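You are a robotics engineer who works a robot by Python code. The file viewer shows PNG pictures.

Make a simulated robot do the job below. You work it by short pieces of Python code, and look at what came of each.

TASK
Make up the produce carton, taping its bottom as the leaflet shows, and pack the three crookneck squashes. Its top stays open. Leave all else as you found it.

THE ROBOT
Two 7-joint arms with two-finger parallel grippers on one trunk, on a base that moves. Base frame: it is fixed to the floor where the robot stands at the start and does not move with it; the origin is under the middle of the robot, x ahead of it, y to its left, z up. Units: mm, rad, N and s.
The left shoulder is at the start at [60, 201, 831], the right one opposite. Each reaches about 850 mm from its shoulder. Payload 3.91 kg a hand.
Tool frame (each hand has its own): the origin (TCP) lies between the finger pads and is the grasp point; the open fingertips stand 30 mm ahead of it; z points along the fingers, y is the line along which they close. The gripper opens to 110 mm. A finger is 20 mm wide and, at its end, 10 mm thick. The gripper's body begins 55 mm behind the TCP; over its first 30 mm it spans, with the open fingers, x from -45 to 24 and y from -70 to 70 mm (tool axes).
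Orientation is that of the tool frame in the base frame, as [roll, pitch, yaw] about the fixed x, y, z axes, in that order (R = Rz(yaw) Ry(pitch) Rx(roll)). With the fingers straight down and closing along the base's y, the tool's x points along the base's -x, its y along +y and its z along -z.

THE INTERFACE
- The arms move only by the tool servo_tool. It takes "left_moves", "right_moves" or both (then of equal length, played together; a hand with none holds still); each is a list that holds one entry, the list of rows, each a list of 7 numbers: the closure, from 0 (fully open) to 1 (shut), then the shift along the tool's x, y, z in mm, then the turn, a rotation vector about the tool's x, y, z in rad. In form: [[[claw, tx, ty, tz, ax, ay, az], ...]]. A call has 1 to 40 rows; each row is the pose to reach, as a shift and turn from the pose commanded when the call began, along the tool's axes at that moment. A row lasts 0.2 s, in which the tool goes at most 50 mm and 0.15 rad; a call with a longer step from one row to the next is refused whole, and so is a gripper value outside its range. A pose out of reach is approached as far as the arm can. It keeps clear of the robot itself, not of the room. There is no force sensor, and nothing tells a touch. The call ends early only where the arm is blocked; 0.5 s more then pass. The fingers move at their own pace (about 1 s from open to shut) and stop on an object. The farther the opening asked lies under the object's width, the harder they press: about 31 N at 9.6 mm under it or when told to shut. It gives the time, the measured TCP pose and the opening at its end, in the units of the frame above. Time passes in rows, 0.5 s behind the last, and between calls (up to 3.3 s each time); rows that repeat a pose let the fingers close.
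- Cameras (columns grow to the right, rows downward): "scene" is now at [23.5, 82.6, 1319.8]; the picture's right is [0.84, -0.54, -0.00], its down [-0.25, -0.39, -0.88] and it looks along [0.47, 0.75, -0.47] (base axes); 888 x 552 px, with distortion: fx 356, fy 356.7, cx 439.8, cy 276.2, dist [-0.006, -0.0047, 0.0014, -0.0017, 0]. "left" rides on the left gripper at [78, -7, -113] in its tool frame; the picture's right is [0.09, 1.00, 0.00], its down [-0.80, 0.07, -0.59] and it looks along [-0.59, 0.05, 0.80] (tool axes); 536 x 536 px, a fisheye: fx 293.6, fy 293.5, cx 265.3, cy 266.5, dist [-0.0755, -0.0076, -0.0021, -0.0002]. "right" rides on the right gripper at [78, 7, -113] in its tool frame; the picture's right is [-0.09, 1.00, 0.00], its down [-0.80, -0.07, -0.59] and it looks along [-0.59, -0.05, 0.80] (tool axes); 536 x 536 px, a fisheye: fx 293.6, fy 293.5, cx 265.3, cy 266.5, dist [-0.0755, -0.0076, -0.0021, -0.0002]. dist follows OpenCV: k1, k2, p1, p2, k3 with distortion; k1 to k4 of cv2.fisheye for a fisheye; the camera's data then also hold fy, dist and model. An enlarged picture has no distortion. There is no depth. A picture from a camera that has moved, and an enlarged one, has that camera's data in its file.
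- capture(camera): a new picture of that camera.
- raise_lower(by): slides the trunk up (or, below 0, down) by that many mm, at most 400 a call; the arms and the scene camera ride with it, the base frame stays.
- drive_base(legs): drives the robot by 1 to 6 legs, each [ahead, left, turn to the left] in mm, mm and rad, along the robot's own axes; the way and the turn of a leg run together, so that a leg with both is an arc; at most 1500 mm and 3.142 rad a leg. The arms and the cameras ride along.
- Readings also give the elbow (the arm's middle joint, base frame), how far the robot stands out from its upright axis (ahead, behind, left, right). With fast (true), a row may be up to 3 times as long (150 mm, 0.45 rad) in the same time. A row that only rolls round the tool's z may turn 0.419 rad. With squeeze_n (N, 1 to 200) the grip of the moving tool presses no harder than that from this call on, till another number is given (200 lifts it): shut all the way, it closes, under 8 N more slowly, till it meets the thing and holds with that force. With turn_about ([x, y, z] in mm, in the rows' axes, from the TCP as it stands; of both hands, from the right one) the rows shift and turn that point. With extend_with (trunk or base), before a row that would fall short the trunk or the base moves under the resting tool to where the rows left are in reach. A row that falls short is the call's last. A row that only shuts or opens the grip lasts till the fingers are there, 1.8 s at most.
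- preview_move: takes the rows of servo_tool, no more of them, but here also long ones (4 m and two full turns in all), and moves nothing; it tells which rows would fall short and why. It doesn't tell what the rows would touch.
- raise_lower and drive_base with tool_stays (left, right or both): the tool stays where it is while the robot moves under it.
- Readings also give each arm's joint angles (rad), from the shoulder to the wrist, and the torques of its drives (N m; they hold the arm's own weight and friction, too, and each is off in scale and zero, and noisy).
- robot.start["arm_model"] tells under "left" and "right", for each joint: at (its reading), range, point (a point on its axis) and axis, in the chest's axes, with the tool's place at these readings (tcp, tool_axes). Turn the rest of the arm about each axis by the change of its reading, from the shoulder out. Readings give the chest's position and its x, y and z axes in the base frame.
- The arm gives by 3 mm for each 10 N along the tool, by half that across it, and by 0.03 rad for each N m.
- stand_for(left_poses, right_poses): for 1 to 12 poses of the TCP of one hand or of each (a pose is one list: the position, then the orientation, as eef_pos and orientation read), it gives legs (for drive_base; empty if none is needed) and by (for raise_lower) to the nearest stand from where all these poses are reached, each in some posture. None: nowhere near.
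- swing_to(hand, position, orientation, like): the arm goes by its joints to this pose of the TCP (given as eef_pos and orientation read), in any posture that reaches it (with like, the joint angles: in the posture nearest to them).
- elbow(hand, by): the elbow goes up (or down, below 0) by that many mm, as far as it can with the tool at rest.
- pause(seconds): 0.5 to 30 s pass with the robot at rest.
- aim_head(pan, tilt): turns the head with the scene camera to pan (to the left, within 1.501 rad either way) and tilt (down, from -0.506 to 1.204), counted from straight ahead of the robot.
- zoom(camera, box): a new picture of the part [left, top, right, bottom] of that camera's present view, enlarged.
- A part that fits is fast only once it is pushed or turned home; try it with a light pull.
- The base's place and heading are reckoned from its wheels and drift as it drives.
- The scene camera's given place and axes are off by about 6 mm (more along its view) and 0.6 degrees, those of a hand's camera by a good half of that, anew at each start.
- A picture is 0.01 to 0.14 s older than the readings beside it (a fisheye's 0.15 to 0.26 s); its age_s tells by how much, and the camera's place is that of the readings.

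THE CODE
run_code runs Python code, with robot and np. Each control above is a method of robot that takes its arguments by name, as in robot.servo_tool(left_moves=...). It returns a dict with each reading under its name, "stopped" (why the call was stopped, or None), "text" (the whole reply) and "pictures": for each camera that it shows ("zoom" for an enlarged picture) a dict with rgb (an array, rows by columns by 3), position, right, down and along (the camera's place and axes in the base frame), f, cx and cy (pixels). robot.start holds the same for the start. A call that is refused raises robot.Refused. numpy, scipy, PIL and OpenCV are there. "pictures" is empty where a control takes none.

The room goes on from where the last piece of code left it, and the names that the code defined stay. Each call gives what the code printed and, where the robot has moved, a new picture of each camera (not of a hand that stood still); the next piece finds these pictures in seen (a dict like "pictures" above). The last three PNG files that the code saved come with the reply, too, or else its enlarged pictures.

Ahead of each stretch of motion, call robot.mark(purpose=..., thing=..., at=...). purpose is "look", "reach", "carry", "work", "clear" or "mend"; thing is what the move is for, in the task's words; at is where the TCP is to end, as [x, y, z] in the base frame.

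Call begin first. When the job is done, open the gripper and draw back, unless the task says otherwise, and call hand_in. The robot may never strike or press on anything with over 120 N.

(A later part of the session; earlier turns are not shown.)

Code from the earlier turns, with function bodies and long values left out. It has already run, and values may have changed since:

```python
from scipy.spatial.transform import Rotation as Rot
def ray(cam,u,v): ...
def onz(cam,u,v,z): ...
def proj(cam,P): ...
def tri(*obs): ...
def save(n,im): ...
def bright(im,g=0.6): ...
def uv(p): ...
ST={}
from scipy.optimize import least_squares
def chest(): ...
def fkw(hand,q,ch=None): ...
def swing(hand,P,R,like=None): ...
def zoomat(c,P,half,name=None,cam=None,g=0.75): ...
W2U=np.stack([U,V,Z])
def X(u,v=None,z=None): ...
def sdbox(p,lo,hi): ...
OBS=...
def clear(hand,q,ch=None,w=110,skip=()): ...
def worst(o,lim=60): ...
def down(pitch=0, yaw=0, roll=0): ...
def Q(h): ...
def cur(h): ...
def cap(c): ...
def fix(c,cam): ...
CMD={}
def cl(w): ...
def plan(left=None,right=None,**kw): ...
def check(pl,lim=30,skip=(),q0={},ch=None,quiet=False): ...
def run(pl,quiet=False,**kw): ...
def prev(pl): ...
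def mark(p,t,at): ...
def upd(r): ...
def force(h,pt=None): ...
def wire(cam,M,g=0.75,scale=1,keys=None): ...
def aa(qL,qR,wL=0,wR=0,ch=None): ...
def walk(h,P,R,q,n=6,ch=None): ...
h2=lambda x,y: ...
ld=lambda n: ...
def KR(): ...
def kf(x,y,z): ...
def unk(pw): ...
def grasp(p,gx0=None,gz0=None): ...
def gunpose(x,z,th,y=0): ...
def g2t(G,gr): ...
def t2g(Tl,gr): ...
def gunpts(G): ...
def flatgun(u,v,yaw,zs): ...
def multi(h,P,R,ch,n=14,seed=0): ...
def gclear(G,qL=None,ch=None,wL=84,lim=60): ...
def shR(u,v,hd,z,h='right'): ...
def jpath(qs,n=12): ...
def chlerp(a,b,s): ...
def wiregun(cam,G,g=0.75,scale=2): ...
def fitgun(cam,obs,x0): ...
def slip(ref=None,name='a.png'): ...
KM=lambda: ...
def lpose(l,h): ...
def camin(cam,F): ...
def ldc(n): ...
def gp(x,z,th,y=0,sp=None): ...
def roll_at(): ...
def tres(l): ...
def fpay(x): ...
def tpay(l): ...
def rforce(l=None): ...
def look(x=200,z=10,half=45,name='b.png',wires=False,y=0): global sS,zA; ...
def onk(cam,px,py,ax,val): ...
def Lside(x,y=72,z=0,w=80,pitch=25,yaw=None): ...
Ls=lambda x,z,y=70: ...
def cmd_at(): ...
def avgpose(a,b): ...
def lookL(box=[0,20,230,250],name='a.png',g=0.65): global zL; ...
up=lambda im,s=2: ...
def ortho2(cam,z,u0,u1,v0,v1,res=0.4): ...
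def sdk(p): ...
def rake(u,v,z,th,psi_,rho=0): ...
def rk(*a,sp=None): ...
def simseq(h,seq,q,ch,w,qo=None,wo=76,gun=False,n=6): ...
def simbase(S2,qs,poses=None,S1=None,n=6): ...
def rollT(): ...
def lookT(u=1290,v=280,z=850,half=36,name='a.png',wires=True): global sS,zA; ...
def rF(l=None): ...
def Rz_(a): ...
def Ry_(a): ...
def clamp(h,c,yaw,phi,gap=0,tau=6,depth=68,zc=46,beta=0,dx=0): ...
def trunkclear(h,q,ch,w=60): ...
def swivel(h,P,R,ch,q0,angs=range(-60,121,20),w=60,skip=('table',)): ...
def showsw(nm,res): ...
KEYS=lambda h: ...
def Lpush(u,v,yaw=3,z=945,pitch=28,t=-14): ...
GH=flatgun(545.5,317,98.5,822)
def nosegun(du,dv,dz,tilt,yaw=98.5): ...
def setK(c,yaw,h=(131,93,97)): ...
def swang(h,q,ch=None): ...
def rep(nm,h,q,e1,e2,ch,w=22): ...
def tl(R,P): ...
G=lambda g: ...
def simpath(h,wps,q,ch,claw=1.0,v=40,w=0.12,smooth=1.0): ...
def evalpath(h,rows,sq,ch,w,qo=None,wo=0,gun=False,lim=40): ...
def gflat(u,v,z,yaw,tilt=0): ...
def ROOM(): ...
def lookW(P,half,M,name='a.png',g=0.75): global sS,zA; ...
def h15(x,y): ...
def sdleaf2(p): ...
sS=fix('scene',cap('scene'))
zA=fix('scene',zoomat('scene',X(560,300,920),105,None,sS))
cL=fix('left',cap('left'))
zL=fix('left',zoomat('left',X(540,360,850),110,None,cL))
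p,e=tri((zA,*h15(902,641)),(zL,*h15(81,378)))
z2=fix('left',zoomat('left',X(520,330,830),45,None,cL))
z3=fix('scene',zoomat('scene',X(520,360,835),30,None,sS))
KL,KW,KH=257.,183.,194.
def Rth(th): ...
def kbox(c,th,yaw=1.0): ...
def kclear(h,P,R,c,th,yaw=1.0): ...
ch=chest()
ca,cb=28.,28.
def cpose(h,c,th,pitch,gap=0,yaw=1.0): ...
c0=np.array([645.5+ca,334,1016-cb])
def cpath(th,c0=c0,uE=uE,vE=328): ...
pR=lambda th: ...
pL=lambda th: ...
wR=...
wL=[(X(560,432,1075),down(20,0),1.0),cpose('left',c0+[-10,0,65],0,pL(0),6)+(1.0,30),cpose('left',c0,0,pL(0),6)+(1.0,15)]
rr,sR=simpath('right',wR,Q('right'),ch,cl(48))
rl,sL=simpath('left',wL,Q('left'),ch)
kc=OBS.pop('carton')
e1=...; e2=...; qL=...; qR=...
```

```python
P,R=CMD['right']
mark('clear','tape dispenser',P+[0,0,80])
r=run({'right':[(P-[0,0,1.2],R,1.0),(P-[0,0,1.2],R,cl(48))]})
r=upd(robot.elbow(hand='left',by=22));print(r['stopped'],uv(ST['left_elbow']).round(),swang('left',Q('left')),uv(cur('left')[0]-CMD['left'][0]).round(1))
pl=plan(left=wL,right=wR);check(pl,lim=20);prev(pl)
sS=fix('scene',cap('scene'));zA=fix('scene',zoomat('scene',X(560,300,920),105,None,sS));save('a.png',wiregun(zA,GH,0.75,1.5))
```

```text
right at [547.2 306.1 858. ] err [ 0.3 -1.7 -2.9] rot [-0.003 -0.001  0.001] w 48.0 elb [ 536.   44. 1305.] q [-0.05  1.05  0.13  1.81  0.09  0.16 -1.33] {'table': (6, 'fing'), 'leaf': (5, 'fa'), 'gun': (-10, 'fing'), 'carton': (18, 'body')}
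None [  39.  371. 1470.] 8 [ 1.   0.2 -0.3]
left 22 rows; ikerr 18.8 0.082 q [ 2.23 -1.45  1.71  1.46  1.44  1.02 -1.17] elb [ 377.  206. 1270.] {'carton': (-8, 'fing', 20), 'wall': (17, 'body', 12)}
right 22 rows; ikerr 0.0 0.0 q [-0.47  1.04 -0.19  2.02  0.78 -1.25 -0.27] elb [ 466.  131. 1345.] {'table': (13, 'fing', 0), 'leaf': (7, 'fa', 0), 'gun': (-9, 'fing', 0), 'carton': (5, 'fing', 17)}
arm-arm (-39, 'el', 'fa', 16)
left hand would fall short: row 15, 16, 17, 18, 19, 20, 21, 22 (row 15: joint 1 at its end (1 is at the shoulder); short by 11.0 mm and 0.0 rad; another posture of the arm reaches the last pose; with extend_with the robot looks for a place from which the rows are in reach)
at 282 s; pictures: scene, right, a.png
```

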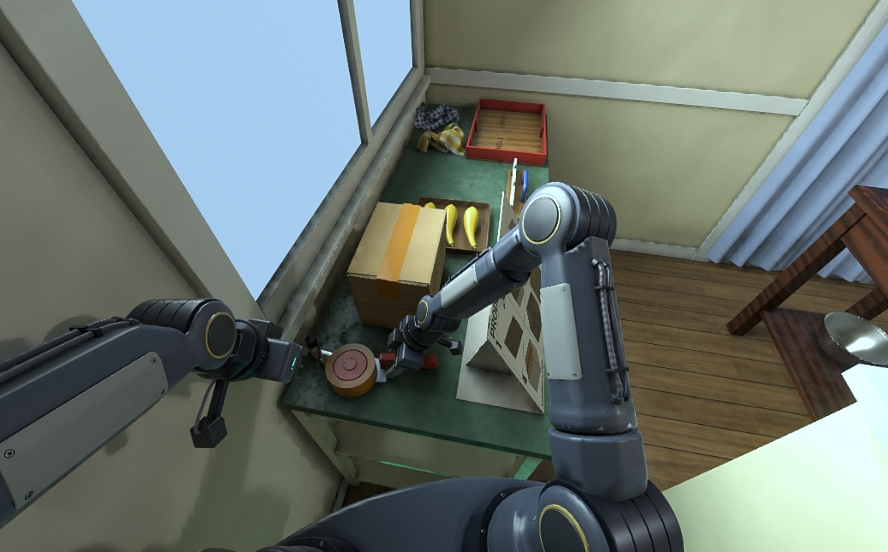

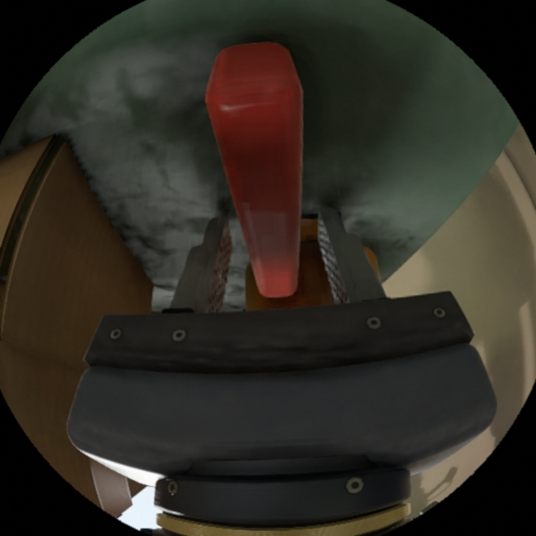

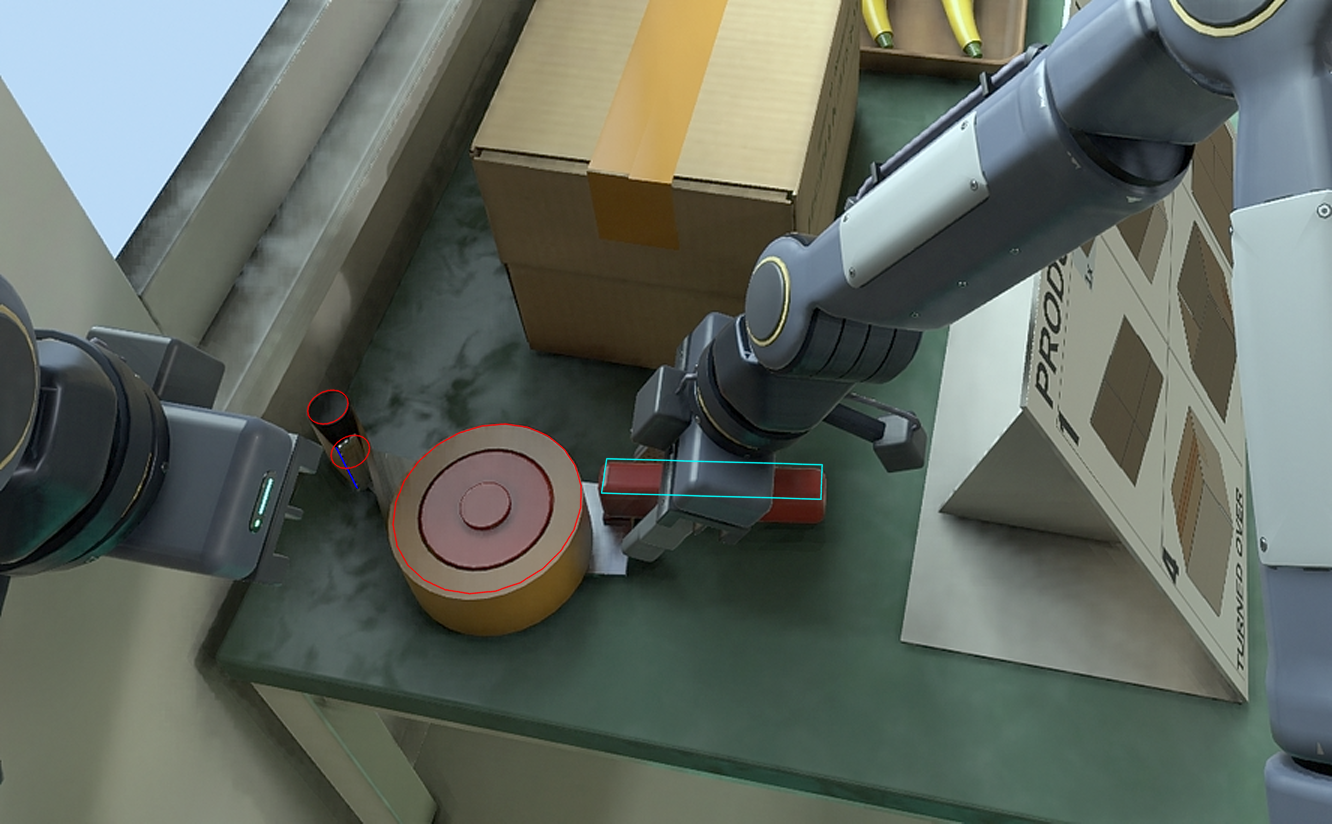

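```python
print(Q('left').round(2),uv(fkw('left',Q('left'))[3][0]).round(2))
for via in [(470,400,1060),(470,430,1060),(450,380,1040),(450,440,1100),(440,360,1100)]:
    w_=[(X(*via),down(20,0),1.0)]+wL
    rl,sL=simpath('left',w_,Q('left'),chest());print(via,round(max(x[1] for x in sL),1),sL[-1][0].round(2),swang('left',sL[-1][0]),evalpath('left',rl,sL,chest(),0,None,0,False,25))
P1,R1=X(560,432,1075),down(20,0)
res=swivel('left',P1,R1,chest(),np.array([-0.3,0.6,0,1.7,-0.5,0.7,0.1]),[0,5,10,15],0)
for r_ in res: print(r_[0],r_[1],r_[2],r_[3].round(2))
```

```text
[ 1.02 -0.25  1.23  2.28 -0.06  0.67 -0.17] [-0.13  0.32  0.94]
(470, 400, 1060) 18.8 [ 2.23 -1.45  1.71  1.46  1.44  1.02 -1.17] -60 {'trunk': (-11, 10), 'wall': (17, 'body', 8), 'carton': (-8, 'fing', 13)}
(470, 430, 1060) 18.8 [ 2.23 -1.45  1.71  1.46  1.44  1.02 -1.17] -60 {'trunk': (-11, 10), 'wall': (17, 'body', 8), 'carton': (-8, 'fing', 13)}
(450, 380, 1040) 18.8 [ 2.23 -1.45  1.71  1.46  1.44  1.02 -1.17] -60 {'trunk': (-11, 11), 'wall': (17, 'body', 9), 'carton': (-8, 'fing', 14)}
(450, 440, 1100) 0.0 [ 0.23  1.06  0.75  1.33 -1.15  0.92  0.22] 56 {'wall': (-89, 'el', 7), 'carton': (6, 'fing', 10)}
(440, 360, 1100) 18.8 [ 2.23 -1.45  1.71  1.46  1.44  1.02 -1.17] -60 {'trunk': (-16, 3), 'wall': (18, 'body', 9), 'carton': (-8, 'fing', 14)}
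0 33 wall:body [-0.73  0.6  -0.64  1.74  0.13  0.63 -0.31]
5 33 wall:body [-0.63  0.57 -0.5   1.74 -0.02  0.62 -0.19]
10 33 wall:body [-0.52  0.54 -0.34  1.74 -0.17  0.63 -0.07]
15 33 wall:body [-0.4   0.52 -0.18  1.74 -0.32  0.65  0.04]
at 282 s; pictures: none, as the robot has not moved
```

```python
ch=chest()
for tgt in [(520,405,1090),(560,415,1080),(600,420,1080)]:
    P1,R1=X(*tgt),down(20,0)
    qg=swivel('left',P1,R1,ch,np.array([-0.3,0.6,0,1.7,-0.5,0.7,0.1]),[10],0)[0][3];q0=Q('left');out=[]
    for s in np.linspace(0,1,9):
        q=q0+(qg-q0)*s;P,R,pts,_=fkw('left',q,ch);out.append((tuple(uv(P).round().astype(int).tolist()),int(uv(pts[3])[1]),min(v[0] for v in clear('left',q,ch,0).values()),trunkclear('left',q,ch,0),aa(q,Q('right'),0,48)[0]))
    print(tgt,qg.round(2),out)
    rl,sL=simpath('left',wL[1:],qg,ch);print('   ',sL[-1][0].round(2),swang('left',sL[-1][0]),evalpath('left',rl,sL,ch,0,None,0,False,35))
```

```text
(520, 405, 1090) [-0.67  0.43 -0.43  1.88 -0.2   0.62  0.02] [((376, 404, 1116), 370, 62, 42, 193), ((394, 407, 1134), 401, 52, 55, 195), ((412, 409, 1143), 430, 43, 66, 188), ((430, 410, 1142), 453, 24, 73, 179), ((449, 410, 1134), 468, 9, 77, 167), ((467, 408, 1120), 471, 6, 77, 154), ((485, 406, 1105), 462, 15, 72, 143), ((502, 405, 1093), 440, 37, 63, 136), ((520, 405, 1090), 407, 60, 50, 121)]
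    [-0.31  0.93 -0.21  1.33 -0.08  0.62 -0.38] 10 {'wall': (13, 'body', 6), 'carton': (6, 'fing', 7)}
(560, 415, 1080) [-0.56  0.54 -0.34  1.74 -0.19  0.64 -0.01] [((376, 404, 1116), 370, 62, 42, 193), ((399, 409, 1137), 405, 49, 56, 194), ((422, 414, 1148), 437, 37, 68, 188), ((445, 418, 1148), 463, 14, 76, 181), ((469, 420, 1138), 478, 0, 81, 170), ((492, 420, 1122), 482, -4, 80, 158), ((515, 418, 1103), 472, 5, 76, 147), ((537, 416, 1087), 448, 29, 66, 133), ((560, 415, 1080), 412, 50, 52, 114)]
    [-0.28  0.93 -0.18  1.33 -0.13  0.62 -0.34] 12 {'wall': (13, 'body', 4), 'carton': (6, 'fing', 5)}
(600, 420, 1080) [-0.5   0.63 -0.29  1.58 -0.18  0.7  -0.03] [((376, 404, 1116), 370, 62, 42, 193), ((404, 410, 1142), 409, 47, 58, 194), ((432, 418, 1155), 444, 32, 70, 190), ((460, 425, 1157), 471, 6, 79, 184), ((489, 430, 1147), 488, -10, 84, 175), ((518, 431, 1129), 491, -13, 84, 164), ((546, 429, 1108), 480, -2, 79, 155), ((573, 425, 1089), 453, 24, 69, 135), ((600, 420, 1080), 414, 45, 54, 114)]
    [-0.27  0.93 -0.16  1.33 -0.15  0.62 -0.33] 12 {'wall': (13, 'body', 3), 'carton': (6, 'fing', 4)}
at 282 s; pictures: none, as the robot has not moved
```

```python
for tgt in [(450,395,1100),(480,385,1095),(500,370,1095),(480,360,1100)]:
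  for sw in (5,10,15):
    P1,R1=X(*tgt),down(20,0)
    qg=swivel('left',P1,R1,ch,np.array([-0.6,0.3,-0.3,2.0,-0.3,0.7,0.1]),[sw],0)[0][3];q0=Q('left');out=[]
    for s in np.linspace(0,1,13):
        q=q0+(qg-q0)*s;P,R,pts,_=fkw('left',q,ch);out.append((int(uv(pts[3])[1]),min(v[0] for v in clear('left',q,ch,0).values()),trunkclear('left',q,ch,0),aa(q,Q('right'),0,48)[0]))
    o=np.array(out);rl,sL=simpath('left',wL,qg,ch)
    print(tgt,sw,qg.round(2),o[:,0].max(),o[:,1:].min(0),'->',swang('left',sL[-1][0]),uv(fkw('left',sL[-1][0],ch)[2][3]).round())
```

```text
(450, 395, 1100) 5 [-1.2   0.32 -0.97  2.1  -0.05  0.6  -0.11] 456 [ 21  37 139] -> -3 [ 351.  393. 1360.]
(450, 395, 1100) 10 [-1.04  0.26 -0.76  2.1  -0.2   0.61  0.03] 456 [ 21  42 144] -> 3 [ 347.  413. 1360.]
(450, 395, 1100) 15 [-0.79  0.22 -0.47  2.1  -0.35  0.63  0.16] 457 [ 20  42 144] -> 11 [ 341.  438. 1357.]
(480, 385, 1095) 5 [-1.01  0.38 -0.74  2.02 -0.08  0.59 -0.04] 461 [ 16  38 121] -> 2 [ 348.  408. 1360.]
(480, 385, 1095) 10 [-0.85  0.34 -0.54  2.02 -0.23  0.6   0.09] 462 [ 15  42 121] -> 8 [ 343.  429. 1358.]
(480, 385, 1095) 15 [-0.65  0.31 -0.3   2.02 -0.38  0.63  0.22] 464 [ 13  42 121] -> 15 [ 338.  453. 1353.]
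(500, 370, 1095) 5 [-0.95  0.43 -0.63  1.96 -0.11  0.61  0.03] 464 [ 13  37 105] -> 5 [ 346.  417. 1360.]
(500, 370, 1095) 10 [-0.8   0.39 -0.44  1.96 -0.26  0.62  0.16] 466 [ 11  42 105] -> 10 [ 341.  437. 1357.]
(500, 370, 1095) 15 [-0.62  0.37 -0.23  1.96 -0.4   0.64  0.28] 468 [  9  42 105] -> 17 [ 337.  459. 1352.]
(480, 360, 1100) 5 [-1.06  0.38 -0.71  2.02 -0.13  0.61  0.07] 460 [ 17  34 105] -> 3 [ 347.  413. 1360.]
(480, 360, 1100) 10 [-0.89  0.34 -0.5   2.02 -0.27  0.62  0.2 ] 461 [ 16  42 105] -> 9 [ 342.  433. 1358.]
(480, 360, 1100) 15 [-0.69  0.32 -0.26  2.02 -0.41  0.65  0.32] 463 [ 14  42 105] -> 16 [ 338.  456. 1352.]
at 282 s; pictures: none, as the robot has not moved
```

```python
P1,R1=X(450,395,1100),down(20,0)
qg=swivel('left',P1,R1,ch,np.array([-0.6,0.3,-0.3,2.0,-0.3,0.7,0.1]),[10],0)[0][3]
mark('reach','produce carton',P1);r=swing('left',P1,R1,qg);print(r['stopped'],Q('left').round(2),uv(cur('left')[0]).round(1),uv(ST['left_elbow']).round(),chest()[0][2])
CMD['left']=(P1,R1)
pl=plan(left=wL,right=wR);check(pl,lim=20);prev(pl)
```

```text
None [-0.98  0.25 -0.68  2.1  -0.25  0.62  0.08] [ 450.2  395.8 1099.9] [ 125.  408. 1470.] 1139.5
left 22 rows; ikerr 0.0 0.0 q [-0.37  0.94 -0.32  1.34  0.06  0.62 -0.47] elb [ 345.  419. 1359.] {'wall': (13, 'body', 12), 'carton': (6, 'fing', 13)}
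right 22 rows; ikerr 0.0 0.0 q [-0.47  1.04 -0.19  2.03  0.78 -1.25 -0.27] elb [ 466.  131. 1345.] {'table': (13, 'fing', 0), 'leaf': (7, 'fa', 0), 'gun': (-9, 'fing', 0), 'carton': (5, 'fing', 17)}
arm-arm (87, 'body', 'wr', 3)
every row is in reach
at 286 s; pictures: scene, left
```

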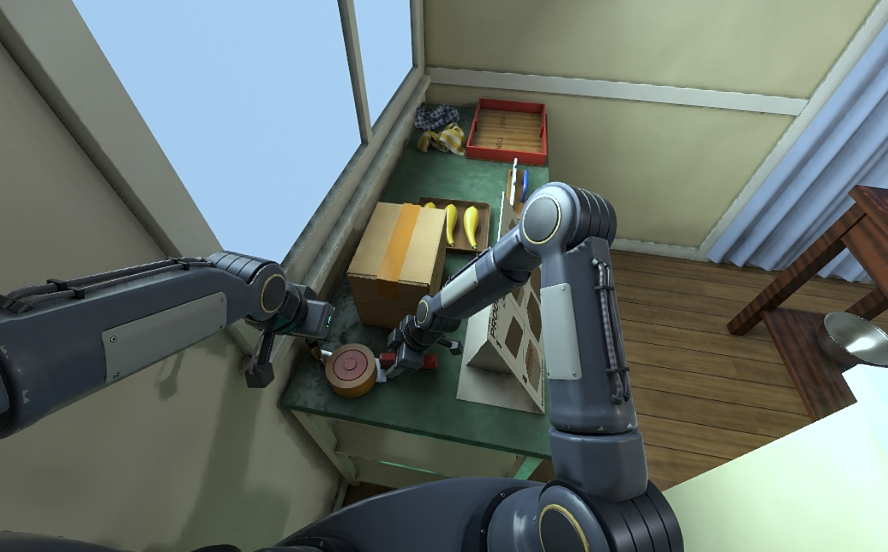

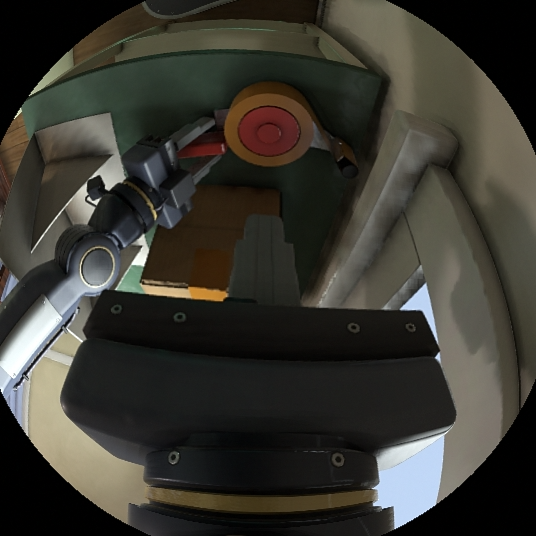

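```python
print([uv(onz(zA,*h15(*p),1016)).round(1) for p in[(473,150),(796,198)]])
mark('reach','produce carton',pl['right'][-1][0]);r=run(pl)
print(force('left',cur('left')[0]),force('right',cur('right')[0]))
def kwire(c,th,yaw=1.0):
    cc,Rk=kbox(c,th,yaw);f=lambda *s:X(cc+Rk@(np.array(s)*[KL,KW,KH]/2))
    return {'w1':np.array([f(-1,-1,1),f(1,-1,1),f(1,1,1),f(-1,1,1)]),'w2':np.array([f(-1,-1,1),f(-1,-1,-1),f(-1,1,-1),f(-1,1,1)]),'w3':np.array([f(-1,-1,-1),f(1,-1,-1),f(1,-1,1),f(1,-1,-1)])}
lookW(X(680,330,980),75,kwire(c0,0))
```

```text
[array([ 648.5,  424.7, 1016. ]), array([ 646.7,  242.5, 1016. ])]
left at [665.4 446.7 985.1] err [-0.8 -0.3 -0.1] rot [-0.005 -0.     0.003] w 0.1 elb [ 343.  419. 1363.] q [-0.38  0.94 -0.32  1.34  0.07  0.61 -0.47] {'wall': (14, 'body'), 'carton': (4, 'fing')}
right at [677.6 218.2 985.4] err [ 1.7 -2.4 -2.5] rot [0.    0.002 0.   ] w 0.0 elb [ 473.  120. 1341.] q [-0.42  1.03 -0.15  2.04  0.75 -1.28 -0.28] {'leaf': (24, 'fa'), 'carton': (13, 'fing')}
[ 0.5  0.  -0.7] [-0.8  1.  -0.6]
at 290 s; pictures: scene, right, left, a.png
```

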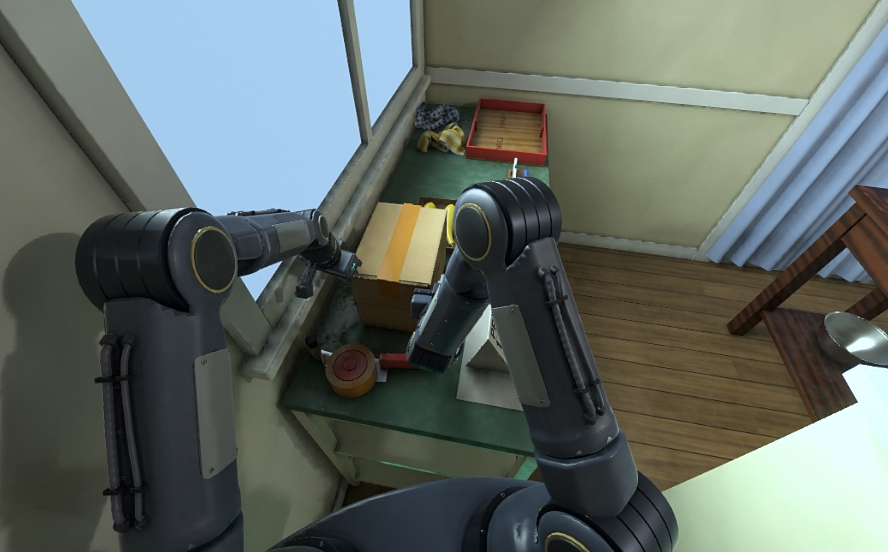

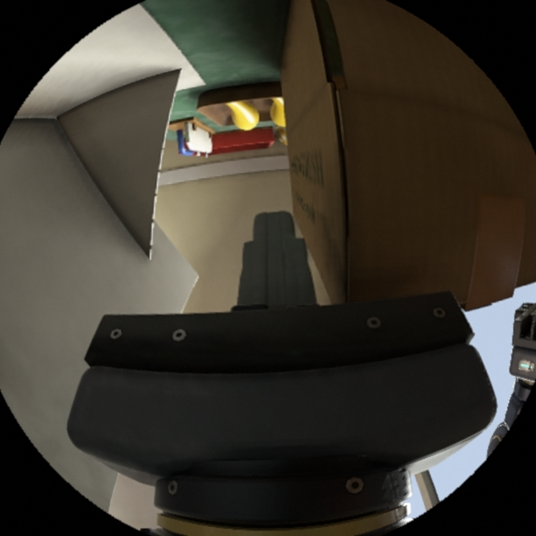

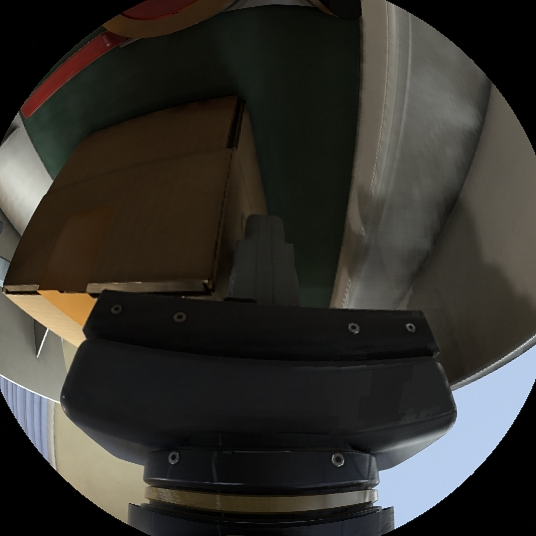

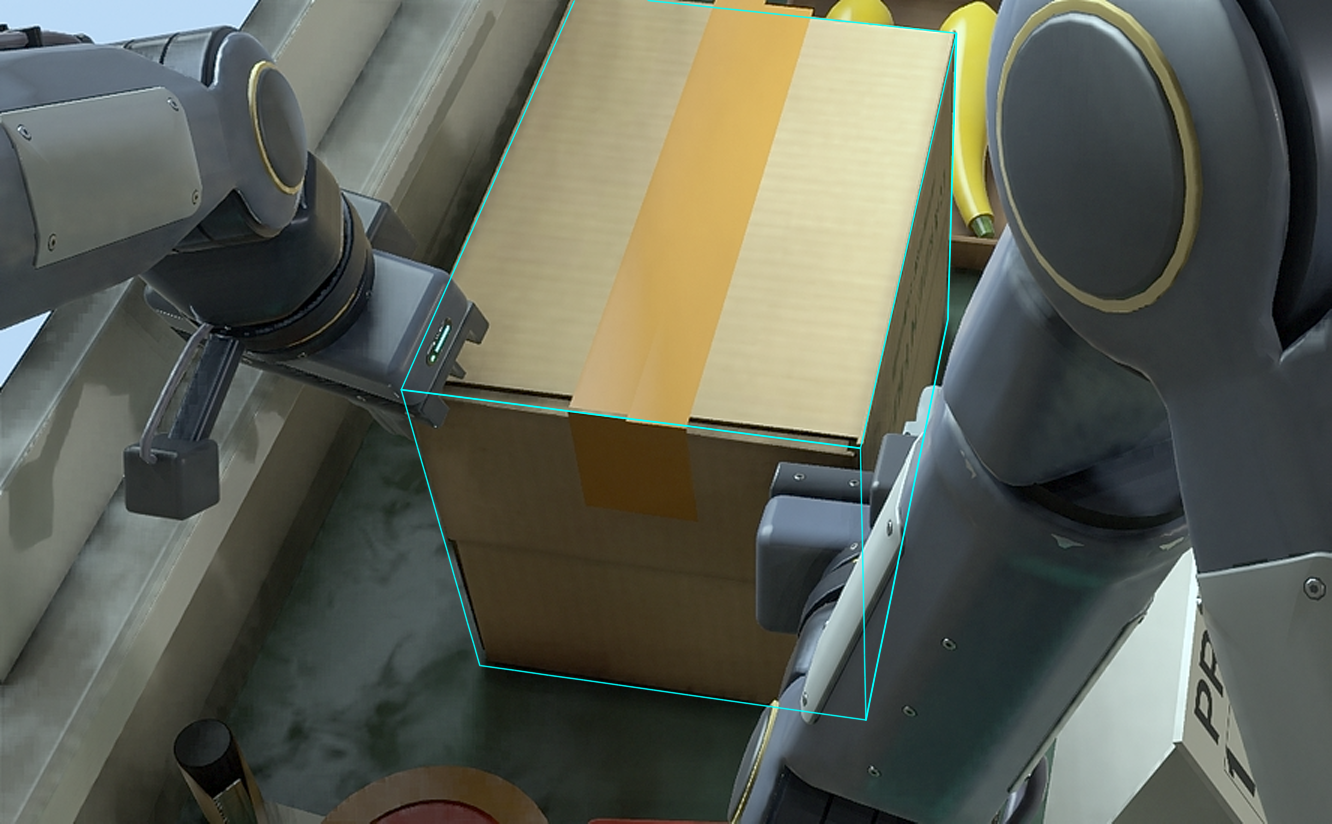

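```python
def onu(cam,x,y,u):
    o,d=ray(cam,x,y);o=uv(o);d=uv(d);return o+d*(u-o[0])/d[0]
ims=[]
ZH={}
for h,pt in(('left',[-9,-14,0]),('right',[0,14,0])):
    P,R=cur(h);c=fix(h,cap(h));z=fix(h,zoomat(h,P+R@pt,70,None,c));ZH[h]=z
    s=1 if h=='left' else -1
    fb=lambda x:np.array([P+R@[x,-s*y,zz] for y,zz in[(0,30),(10,30),(10,1),(14,1),(14,-40),(0,-40)]])
    ims.append(wire(z,{**kwire(c0,0),'b':fb(10)},0.55,1.25))
save('a.png',np.hstack(ims))
```

```text
at 290 s; pictures: a.png
```

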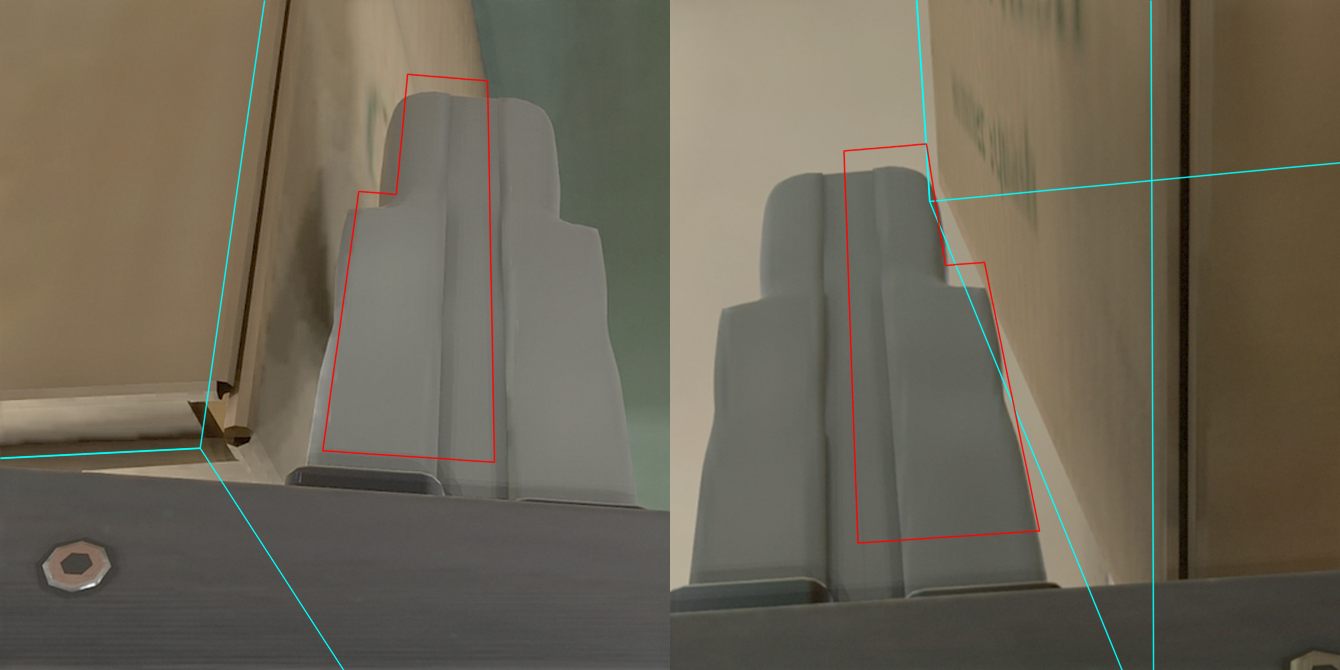

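```python
F0={h:force(h,cur(h)[0]) for h in('left','right')};E0={h:uv(cur(h)[0]-CMD[h][0]) for h in('left','right')}
def sq_state():
    for h in('left','right'): print(h,'F',(force(h,cur(h)[0])-F0[h]).round(1),'defl',(uv(cur(h)[0]-CMD[h][0])-E0[h]).round(1))
PL,RL=CMD['left'];PR,RR=CMD['right']
pl={'left':[(PL+X(0.5*s,-2.5*s,0),RL,1.0) for s in(0.4,0.8,1,1)],'right':[(PR+X(-3*min(1,2*s),13.5*s,2*min(1,2*s)),RR,1.0) for s in(0.4,0.75,0.92,1)]}
mark('reach','produce carton',pl['right'][-1][0]);r=run(pl);sq_state()
```

```text
left at [667.  445.  984.3] err [ 0.3  0.6 -0.9] rot [-0.005  0.001  0.005] w 0.1 elb [ 345.  417. 1362.] q [-0.38  0.94 -0.33  1.34  0.07  0.61 -0.46] {'wall': (15, 'body'), 'carton': (4, 'fing')}
right at [674.8 229.9 987. ] err [ 2.  -4.1 -2.9] rot [-0.    -0.    -0.001] w 0.0 elb [ 471.  127. 1348.] q [-0.44  1.04 -0.13  2.01  0.78 -1.28 -0.31] {'carton': (0, 'fing')}
left F [-1.1 -4.   0.5] defl [ 1.1  0.9 -0.8]
right F [0.  3.8 0.5] defl [ 0.3 -1.7 -0.4]
at 292 s; pictures: scene, right
```

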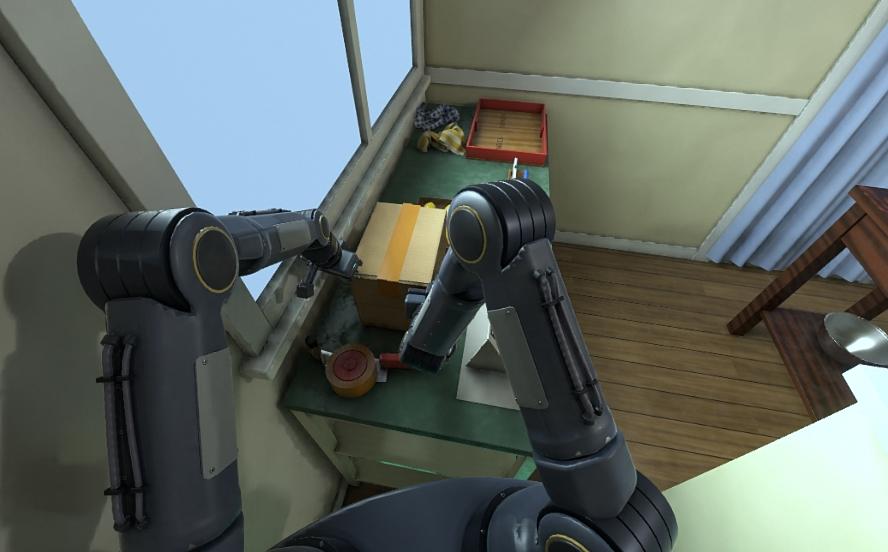

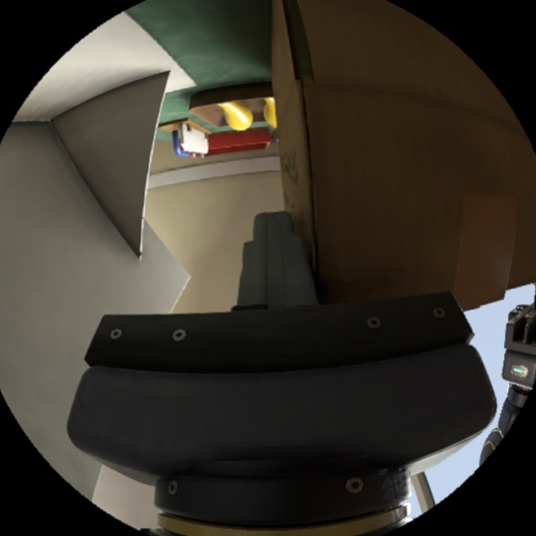

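```python
OFF={h:CMD[h][0]-cpose(h,c0,0,p_)[0]+X(0,s*1.3,0) for h,p_,s in(('left',pL(0),-1),('right',pR(0),1))};print({h:uv(o).round(1) for h,o in OFF.items()})
def rollrows(ths,f=None):
    f=cpath if f is None else f;o={'left':[],'right':[]}
    for th in ths:
        for h,p_ in(('left',pL),('right',pR)):
            P,R=cpose(h,f(th),th,p_(th));o[h].append((P+OFF[h],R,1.0))
    return o
pl=rollrows([0,0,1,3,6,9.5,13.5,18,22.5,27,31.5,35.5,38.5,40])
check(pl,lim=20,skip=('carton',));prev(pl)
mark('work','produce carton',pl['right'][-1][0]);r=run(pl);sq_state()
lookW(X(700,330,1000),100,kwire(cpath(40),40))
```

```text
{'left': array([0.4, 2.2, 0. ]), 'right': array([-2.9,  6.8,  2. ])}
left 14 rows; ikerr 0.0 0.0 q [-0.46  0.87 -0.36  1.06  0.04  1.01 -0.4 ] elb [ 328.  403. 1382.] {'wall': (17, 'body', 0)}
right 14 rows; ikerr 0.0 0.0 q [-0.26  0.56  0.14  1.68  1.99 -0.83 -1.73] elb [ 432.  -12. 1424.] {}
arm-arm (67, 'body', 'body', 12)
every row is in reach
left at [ 689.3  440.1 1107.1] err [ 0.9  0.9 -0.7] rot [0.001 0.003 0.004] w 0.1 elb [ 324.  401. 1382.] q [-0.46  0.87 -0.37  1.06  0.04  1.02 -0.4 ] {'wall': (20, 'body')}
right at [ 696.4  225.4 1109.3] err [ 2.  -5.9 -2.8] rot [ 0.001  0.003 -0.005] w 0.0 elb [ 423.   -9. 1428.] q [-0.3   0.55  0.07  1.69  2.03 -0.79 -1.75] {}
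left F [-0.9 -4.4  1.6] defl [ 1.8  1.2 -0.6]
right F [-0.3  3.7  2.6] defl [ 0.2 -3.5 -0.3]
at 295 s; pictures: scene, right, left, a.png
```

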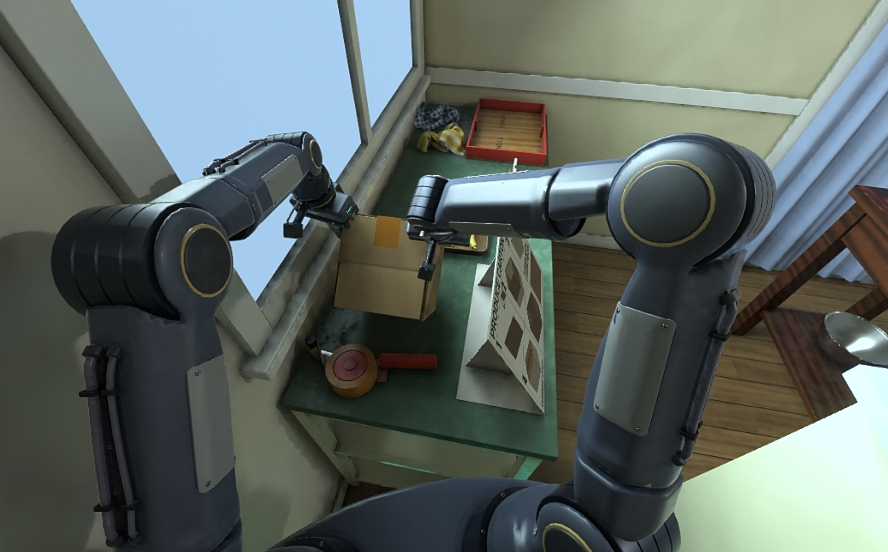

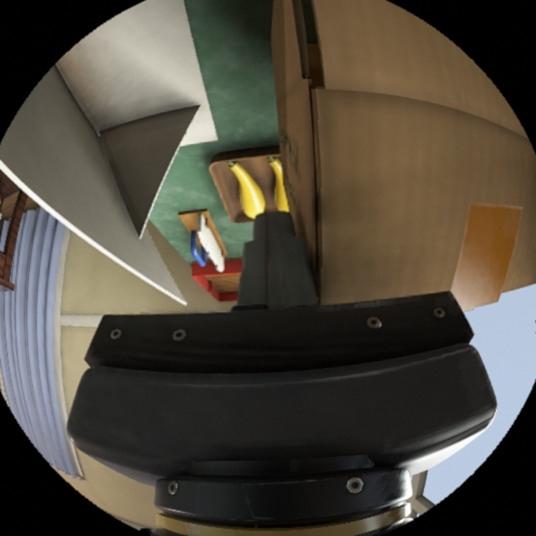

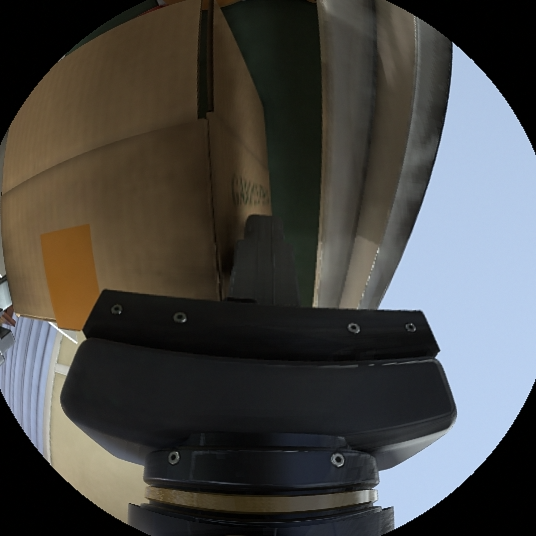

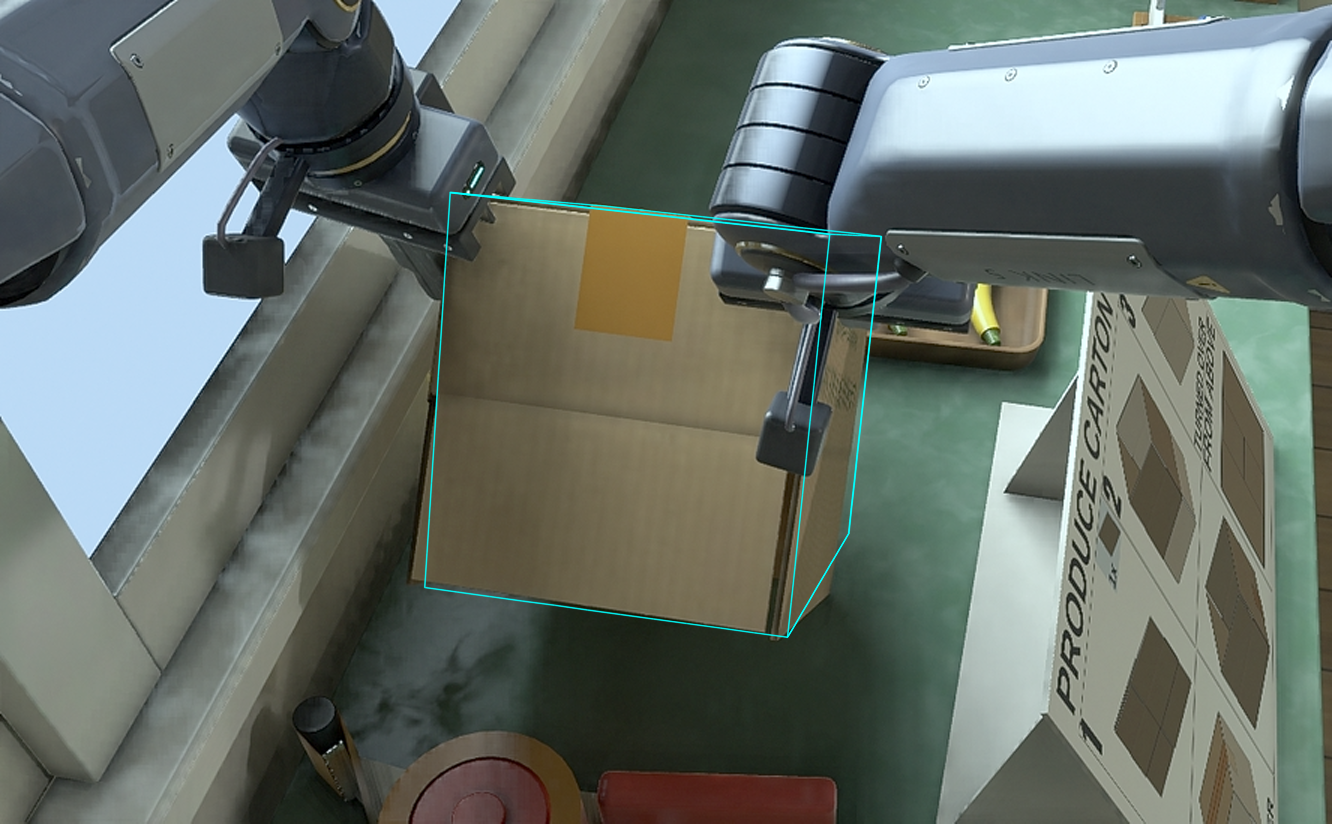

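```python
def kpt(x,s): # x=(cu,cv,cz,th,yaw); s=(along from near wall, side, depth below taped face)
    return X(np.array(x[:3])+Rz_(x[4])@Ry_(x[3])@[s[0]-ca,s[1],cb-s[2]])
def kfit(obs,x0,wt=(0.3,0.2,0.3,0.02,0.3)):
    def f(x): return np.concatenate([proj(c,kpt(x,s))[0]-np.array(p) for c,p,s in obs]+[(x-x0)*np.array(wt)])
    s=least_squares(f,x0);print(s.x.round(1),f(s.x)[:-5].round(1));return s.x
obs=[(zA,h15(410,581),(3,91.5,194)),(zA,h15(778,639),(3,-91.5,194)),(zA,h15(830,597),(254,-91.5,194)),(zA,h15(430,396),(1,90,103)),(zA,h15(638,216),(0,0,2))]
x=kfit(obs,np.r_[cpath(40),40,1.]);print(uv(kpt(x,(257,0,194))).round(1),cpath(40).round(1))
```

```text
[ 700.5  332.7 1103.    49.4    0.7] [-2.5  2.2 -1.4 -1.5  2.5 -0.3  1.4  1.8  0.6 -2.3]
[723.3 333.  821.1] [ 695.2  330.  1110.4]
at 295 s; pictures: none, as the robot has not moved
```

```python
OFF['left']=OFF['left']+X(0,-0.5,0);OFF['right']=OFF['right']+X(0,0.7,0)
f2=lambda th:cpath(th)+[0,0,3*min(1,(th-40)/10)]
pl=rollrows([41.5,44.5,48.5,53,57.5,62,66.5,70.5,73.5,75],f2)
check(pl,lim=20,skip=('carton',));prev(pl)
mark('work','produce carton',pl['right'][-1][0]);r=run(pl);sq_state()
lookW(X(670,330,960),100,kwire(f2(75)+[3,2,-7],75))
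```

```text
left 10 rows; ikerr 0.0 0.0 q [-0.42  1.03 -0.36  0.79  0.06  1.16 -0.38] elb [ 365.  398. 1343.] {}
right 10 rows; ikerr 0.0 0.0 q [-0.06  0.84  0.29  1.04  2.59 -1.38 -2.38] elb [ 506.    9. 1357.] {}
arm-arm (66, 'body', 'body', 0)
every row is in reach
left at [ 726.4  439.  1099.8] err [ 0.4  2.3 -1. ] rot [ 0.006 -0.001  0.003] w 0.1 elb [ 359.  399. 1344.] q [-0.42  1.03 -0.36  0.8   0.05  1.16 -0.38] {'wall': (22, 'body')}
right at [ 733.4  223.6 1103.2] err [ 1.6 -6.4 -1.6] rot [ 0.    -0.001 -0.003] w 0.0 elb [ 505.   -0. 1360.] q [-0.03  0.83  0.33  1.06  2.55 -1.38 -2.37] {}
left F [-0.2 -6.4  1.2] defl [ 1.3  2.6 -0.9]
right F [1.1 6.1 1.9] defl [-0.2 -4.   0.9]
at 297 s; pictures: scene, right, left, a.png
```

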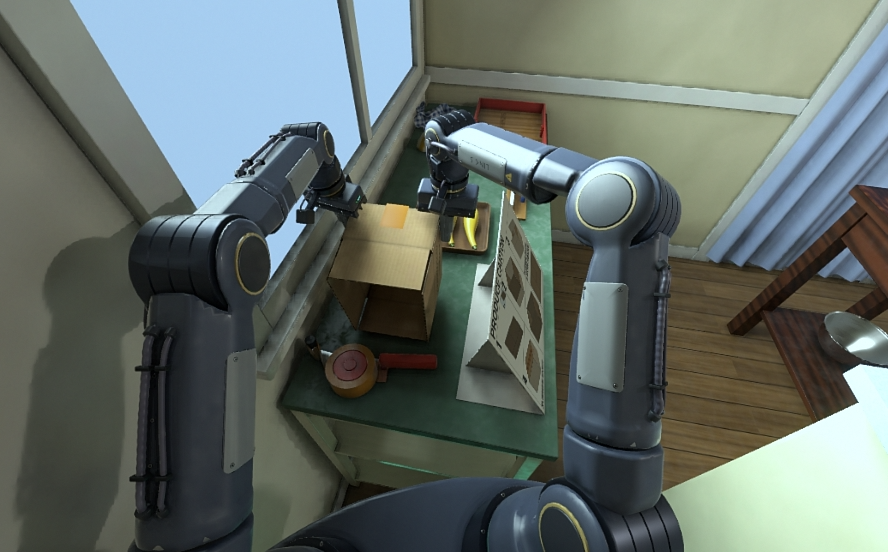

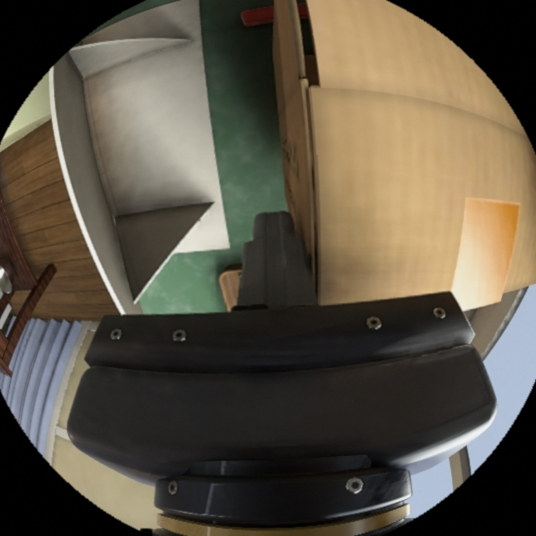

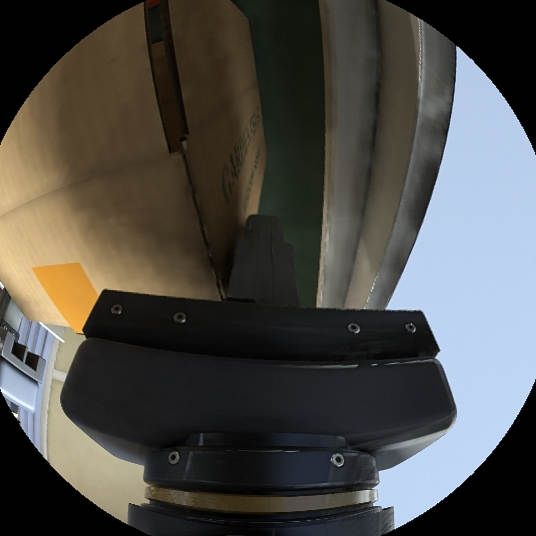

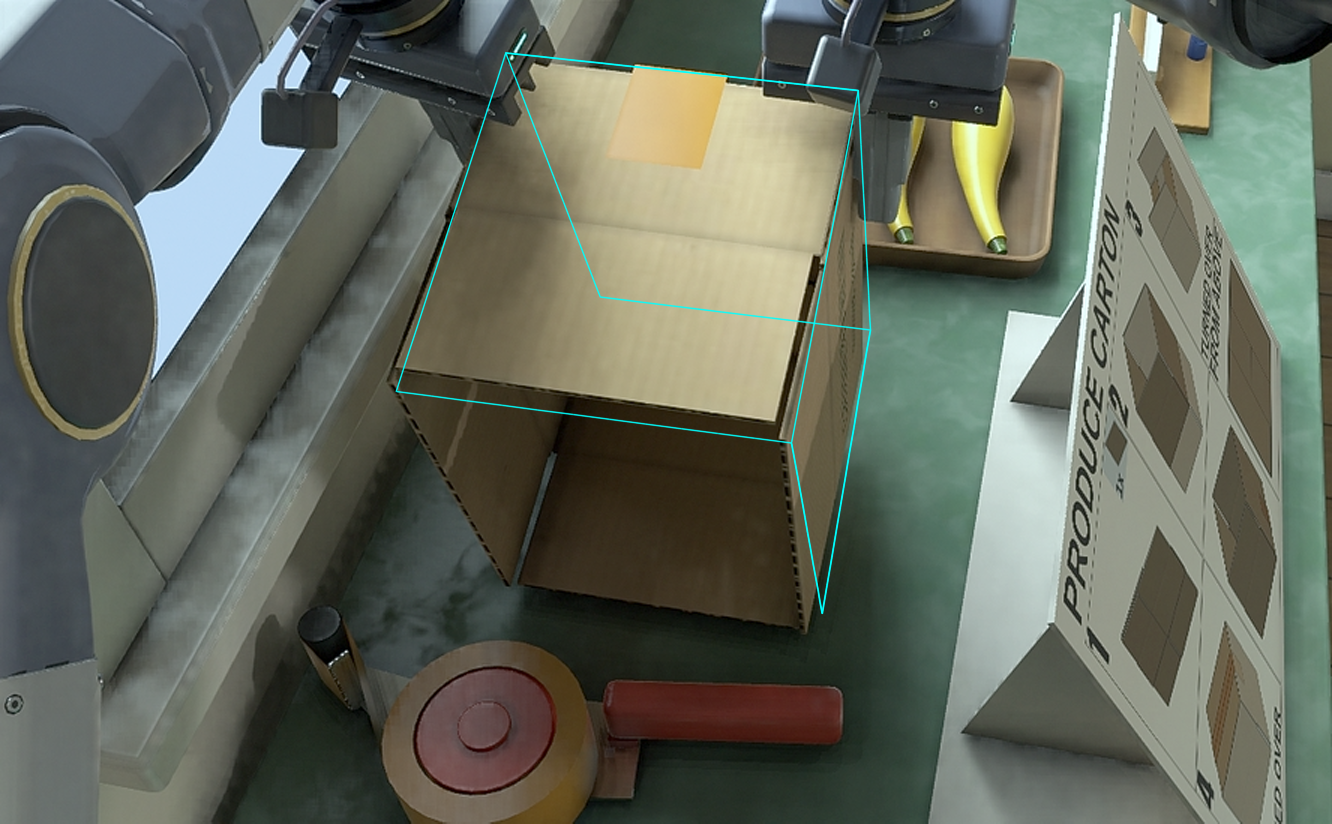

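```python
obs=[(zA,h15(390,379),(3,92,194)),(zA,h15(785,437),(3,-90,194)),(zA,h15(806,633),(254,-91,194)),(zA,h15(509,586),(254,91,194)),(zA,h15(448,208),(1,90,103)),(zA,h15(822,257),(1,-90,103)),(zA,h15(681,71),(-1,0,0))]
x=kfit(obs,np.r_[f2(75),75,1.]);print(uv(kpt(x,(257,0,194))).round(1),uv(kpt(x,(257,0,0))).round(1),f2(75).round(1))
print('gun handle',[uv(onz(zA,*h15(*p),870)).round() for p in[(842,688),(608,682)]])
```

```text
[ 733.2  329.1 1098.8   78.9    0.3] [-3.4 -1.2 -1.7 -2.8  4.6  0.3  2.7  0.8  1.1  3.1 -1.5  1.7 -0.  -1.6]
[614.2 328.5 842.2] [804.6 329.5 879.4] [ 732.9  328.  1103.2]
gun handle [array([569., 212., 870.]), array([549., 339., 870.])]
at 297 s; pictures: none, as the robot has not moved
```

```python
tab={76:(735,1098),78.5:(740,1086),81.5:(746,1072),84:(751,1062),85.5:(753.5,1057),86:(754,1055)}
pl=rollrows(list(tab),lambda th:np.array([tab[th][0],328,tab[th][1]],float))
check(pl,lim=20,skip=('carton',))
mark('work','produce carton',pl['right'][-1][0]);r=run(pl);sq_state()
lookW(X(670,330,960),100,kwire([754,329,1051],90,0.3))
```

```text
left 6 rows; ikerr 0.0 0.0 q [-0.38  1.16 -0.34  0.69  0.07  1.14 -0.38] elb [ 390.  399. 1305.] {}
right 6 rows; ikerr 0.0 0.0 q [-0.    1.05  0.34  0.76  2.61 -1.57 -2.48] elb [ 545.   31. 1295.] {}
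arm-arm (66, 'body', 'body', 1)
left at [ 749.8  439.6 1054.8] err [2.7 3.  2.1] rot [ 0.    -0.004  0.002] w 0.1 elb [ 387.  398. 1306.] q [-0.37  1.15 -0.34  0.69  0.06  1.14 -0.38] {'wall': (21, 'body'), 'carton': (10, 'fing')}
right at [ 756.2  224.9 1057.4] err [ 3.3 -5.1  0.8] rot [-0.001 -0.004  0.   ] w 0.0 elb [ 547.   19. 1289.] q [ 0.05  1.06  0.47  0.78  2.51 -1.58 -2.45] {'carton': (15, 'fing')}
left F [-1.7 -5.7 -3.2] defl [3.6 3.2 2.3]
right F [-0.4  5.5 -1.4] defl [ 1.6 -2.8  3.3]
at 299 s; pictures: scene, right, left, a.png
```

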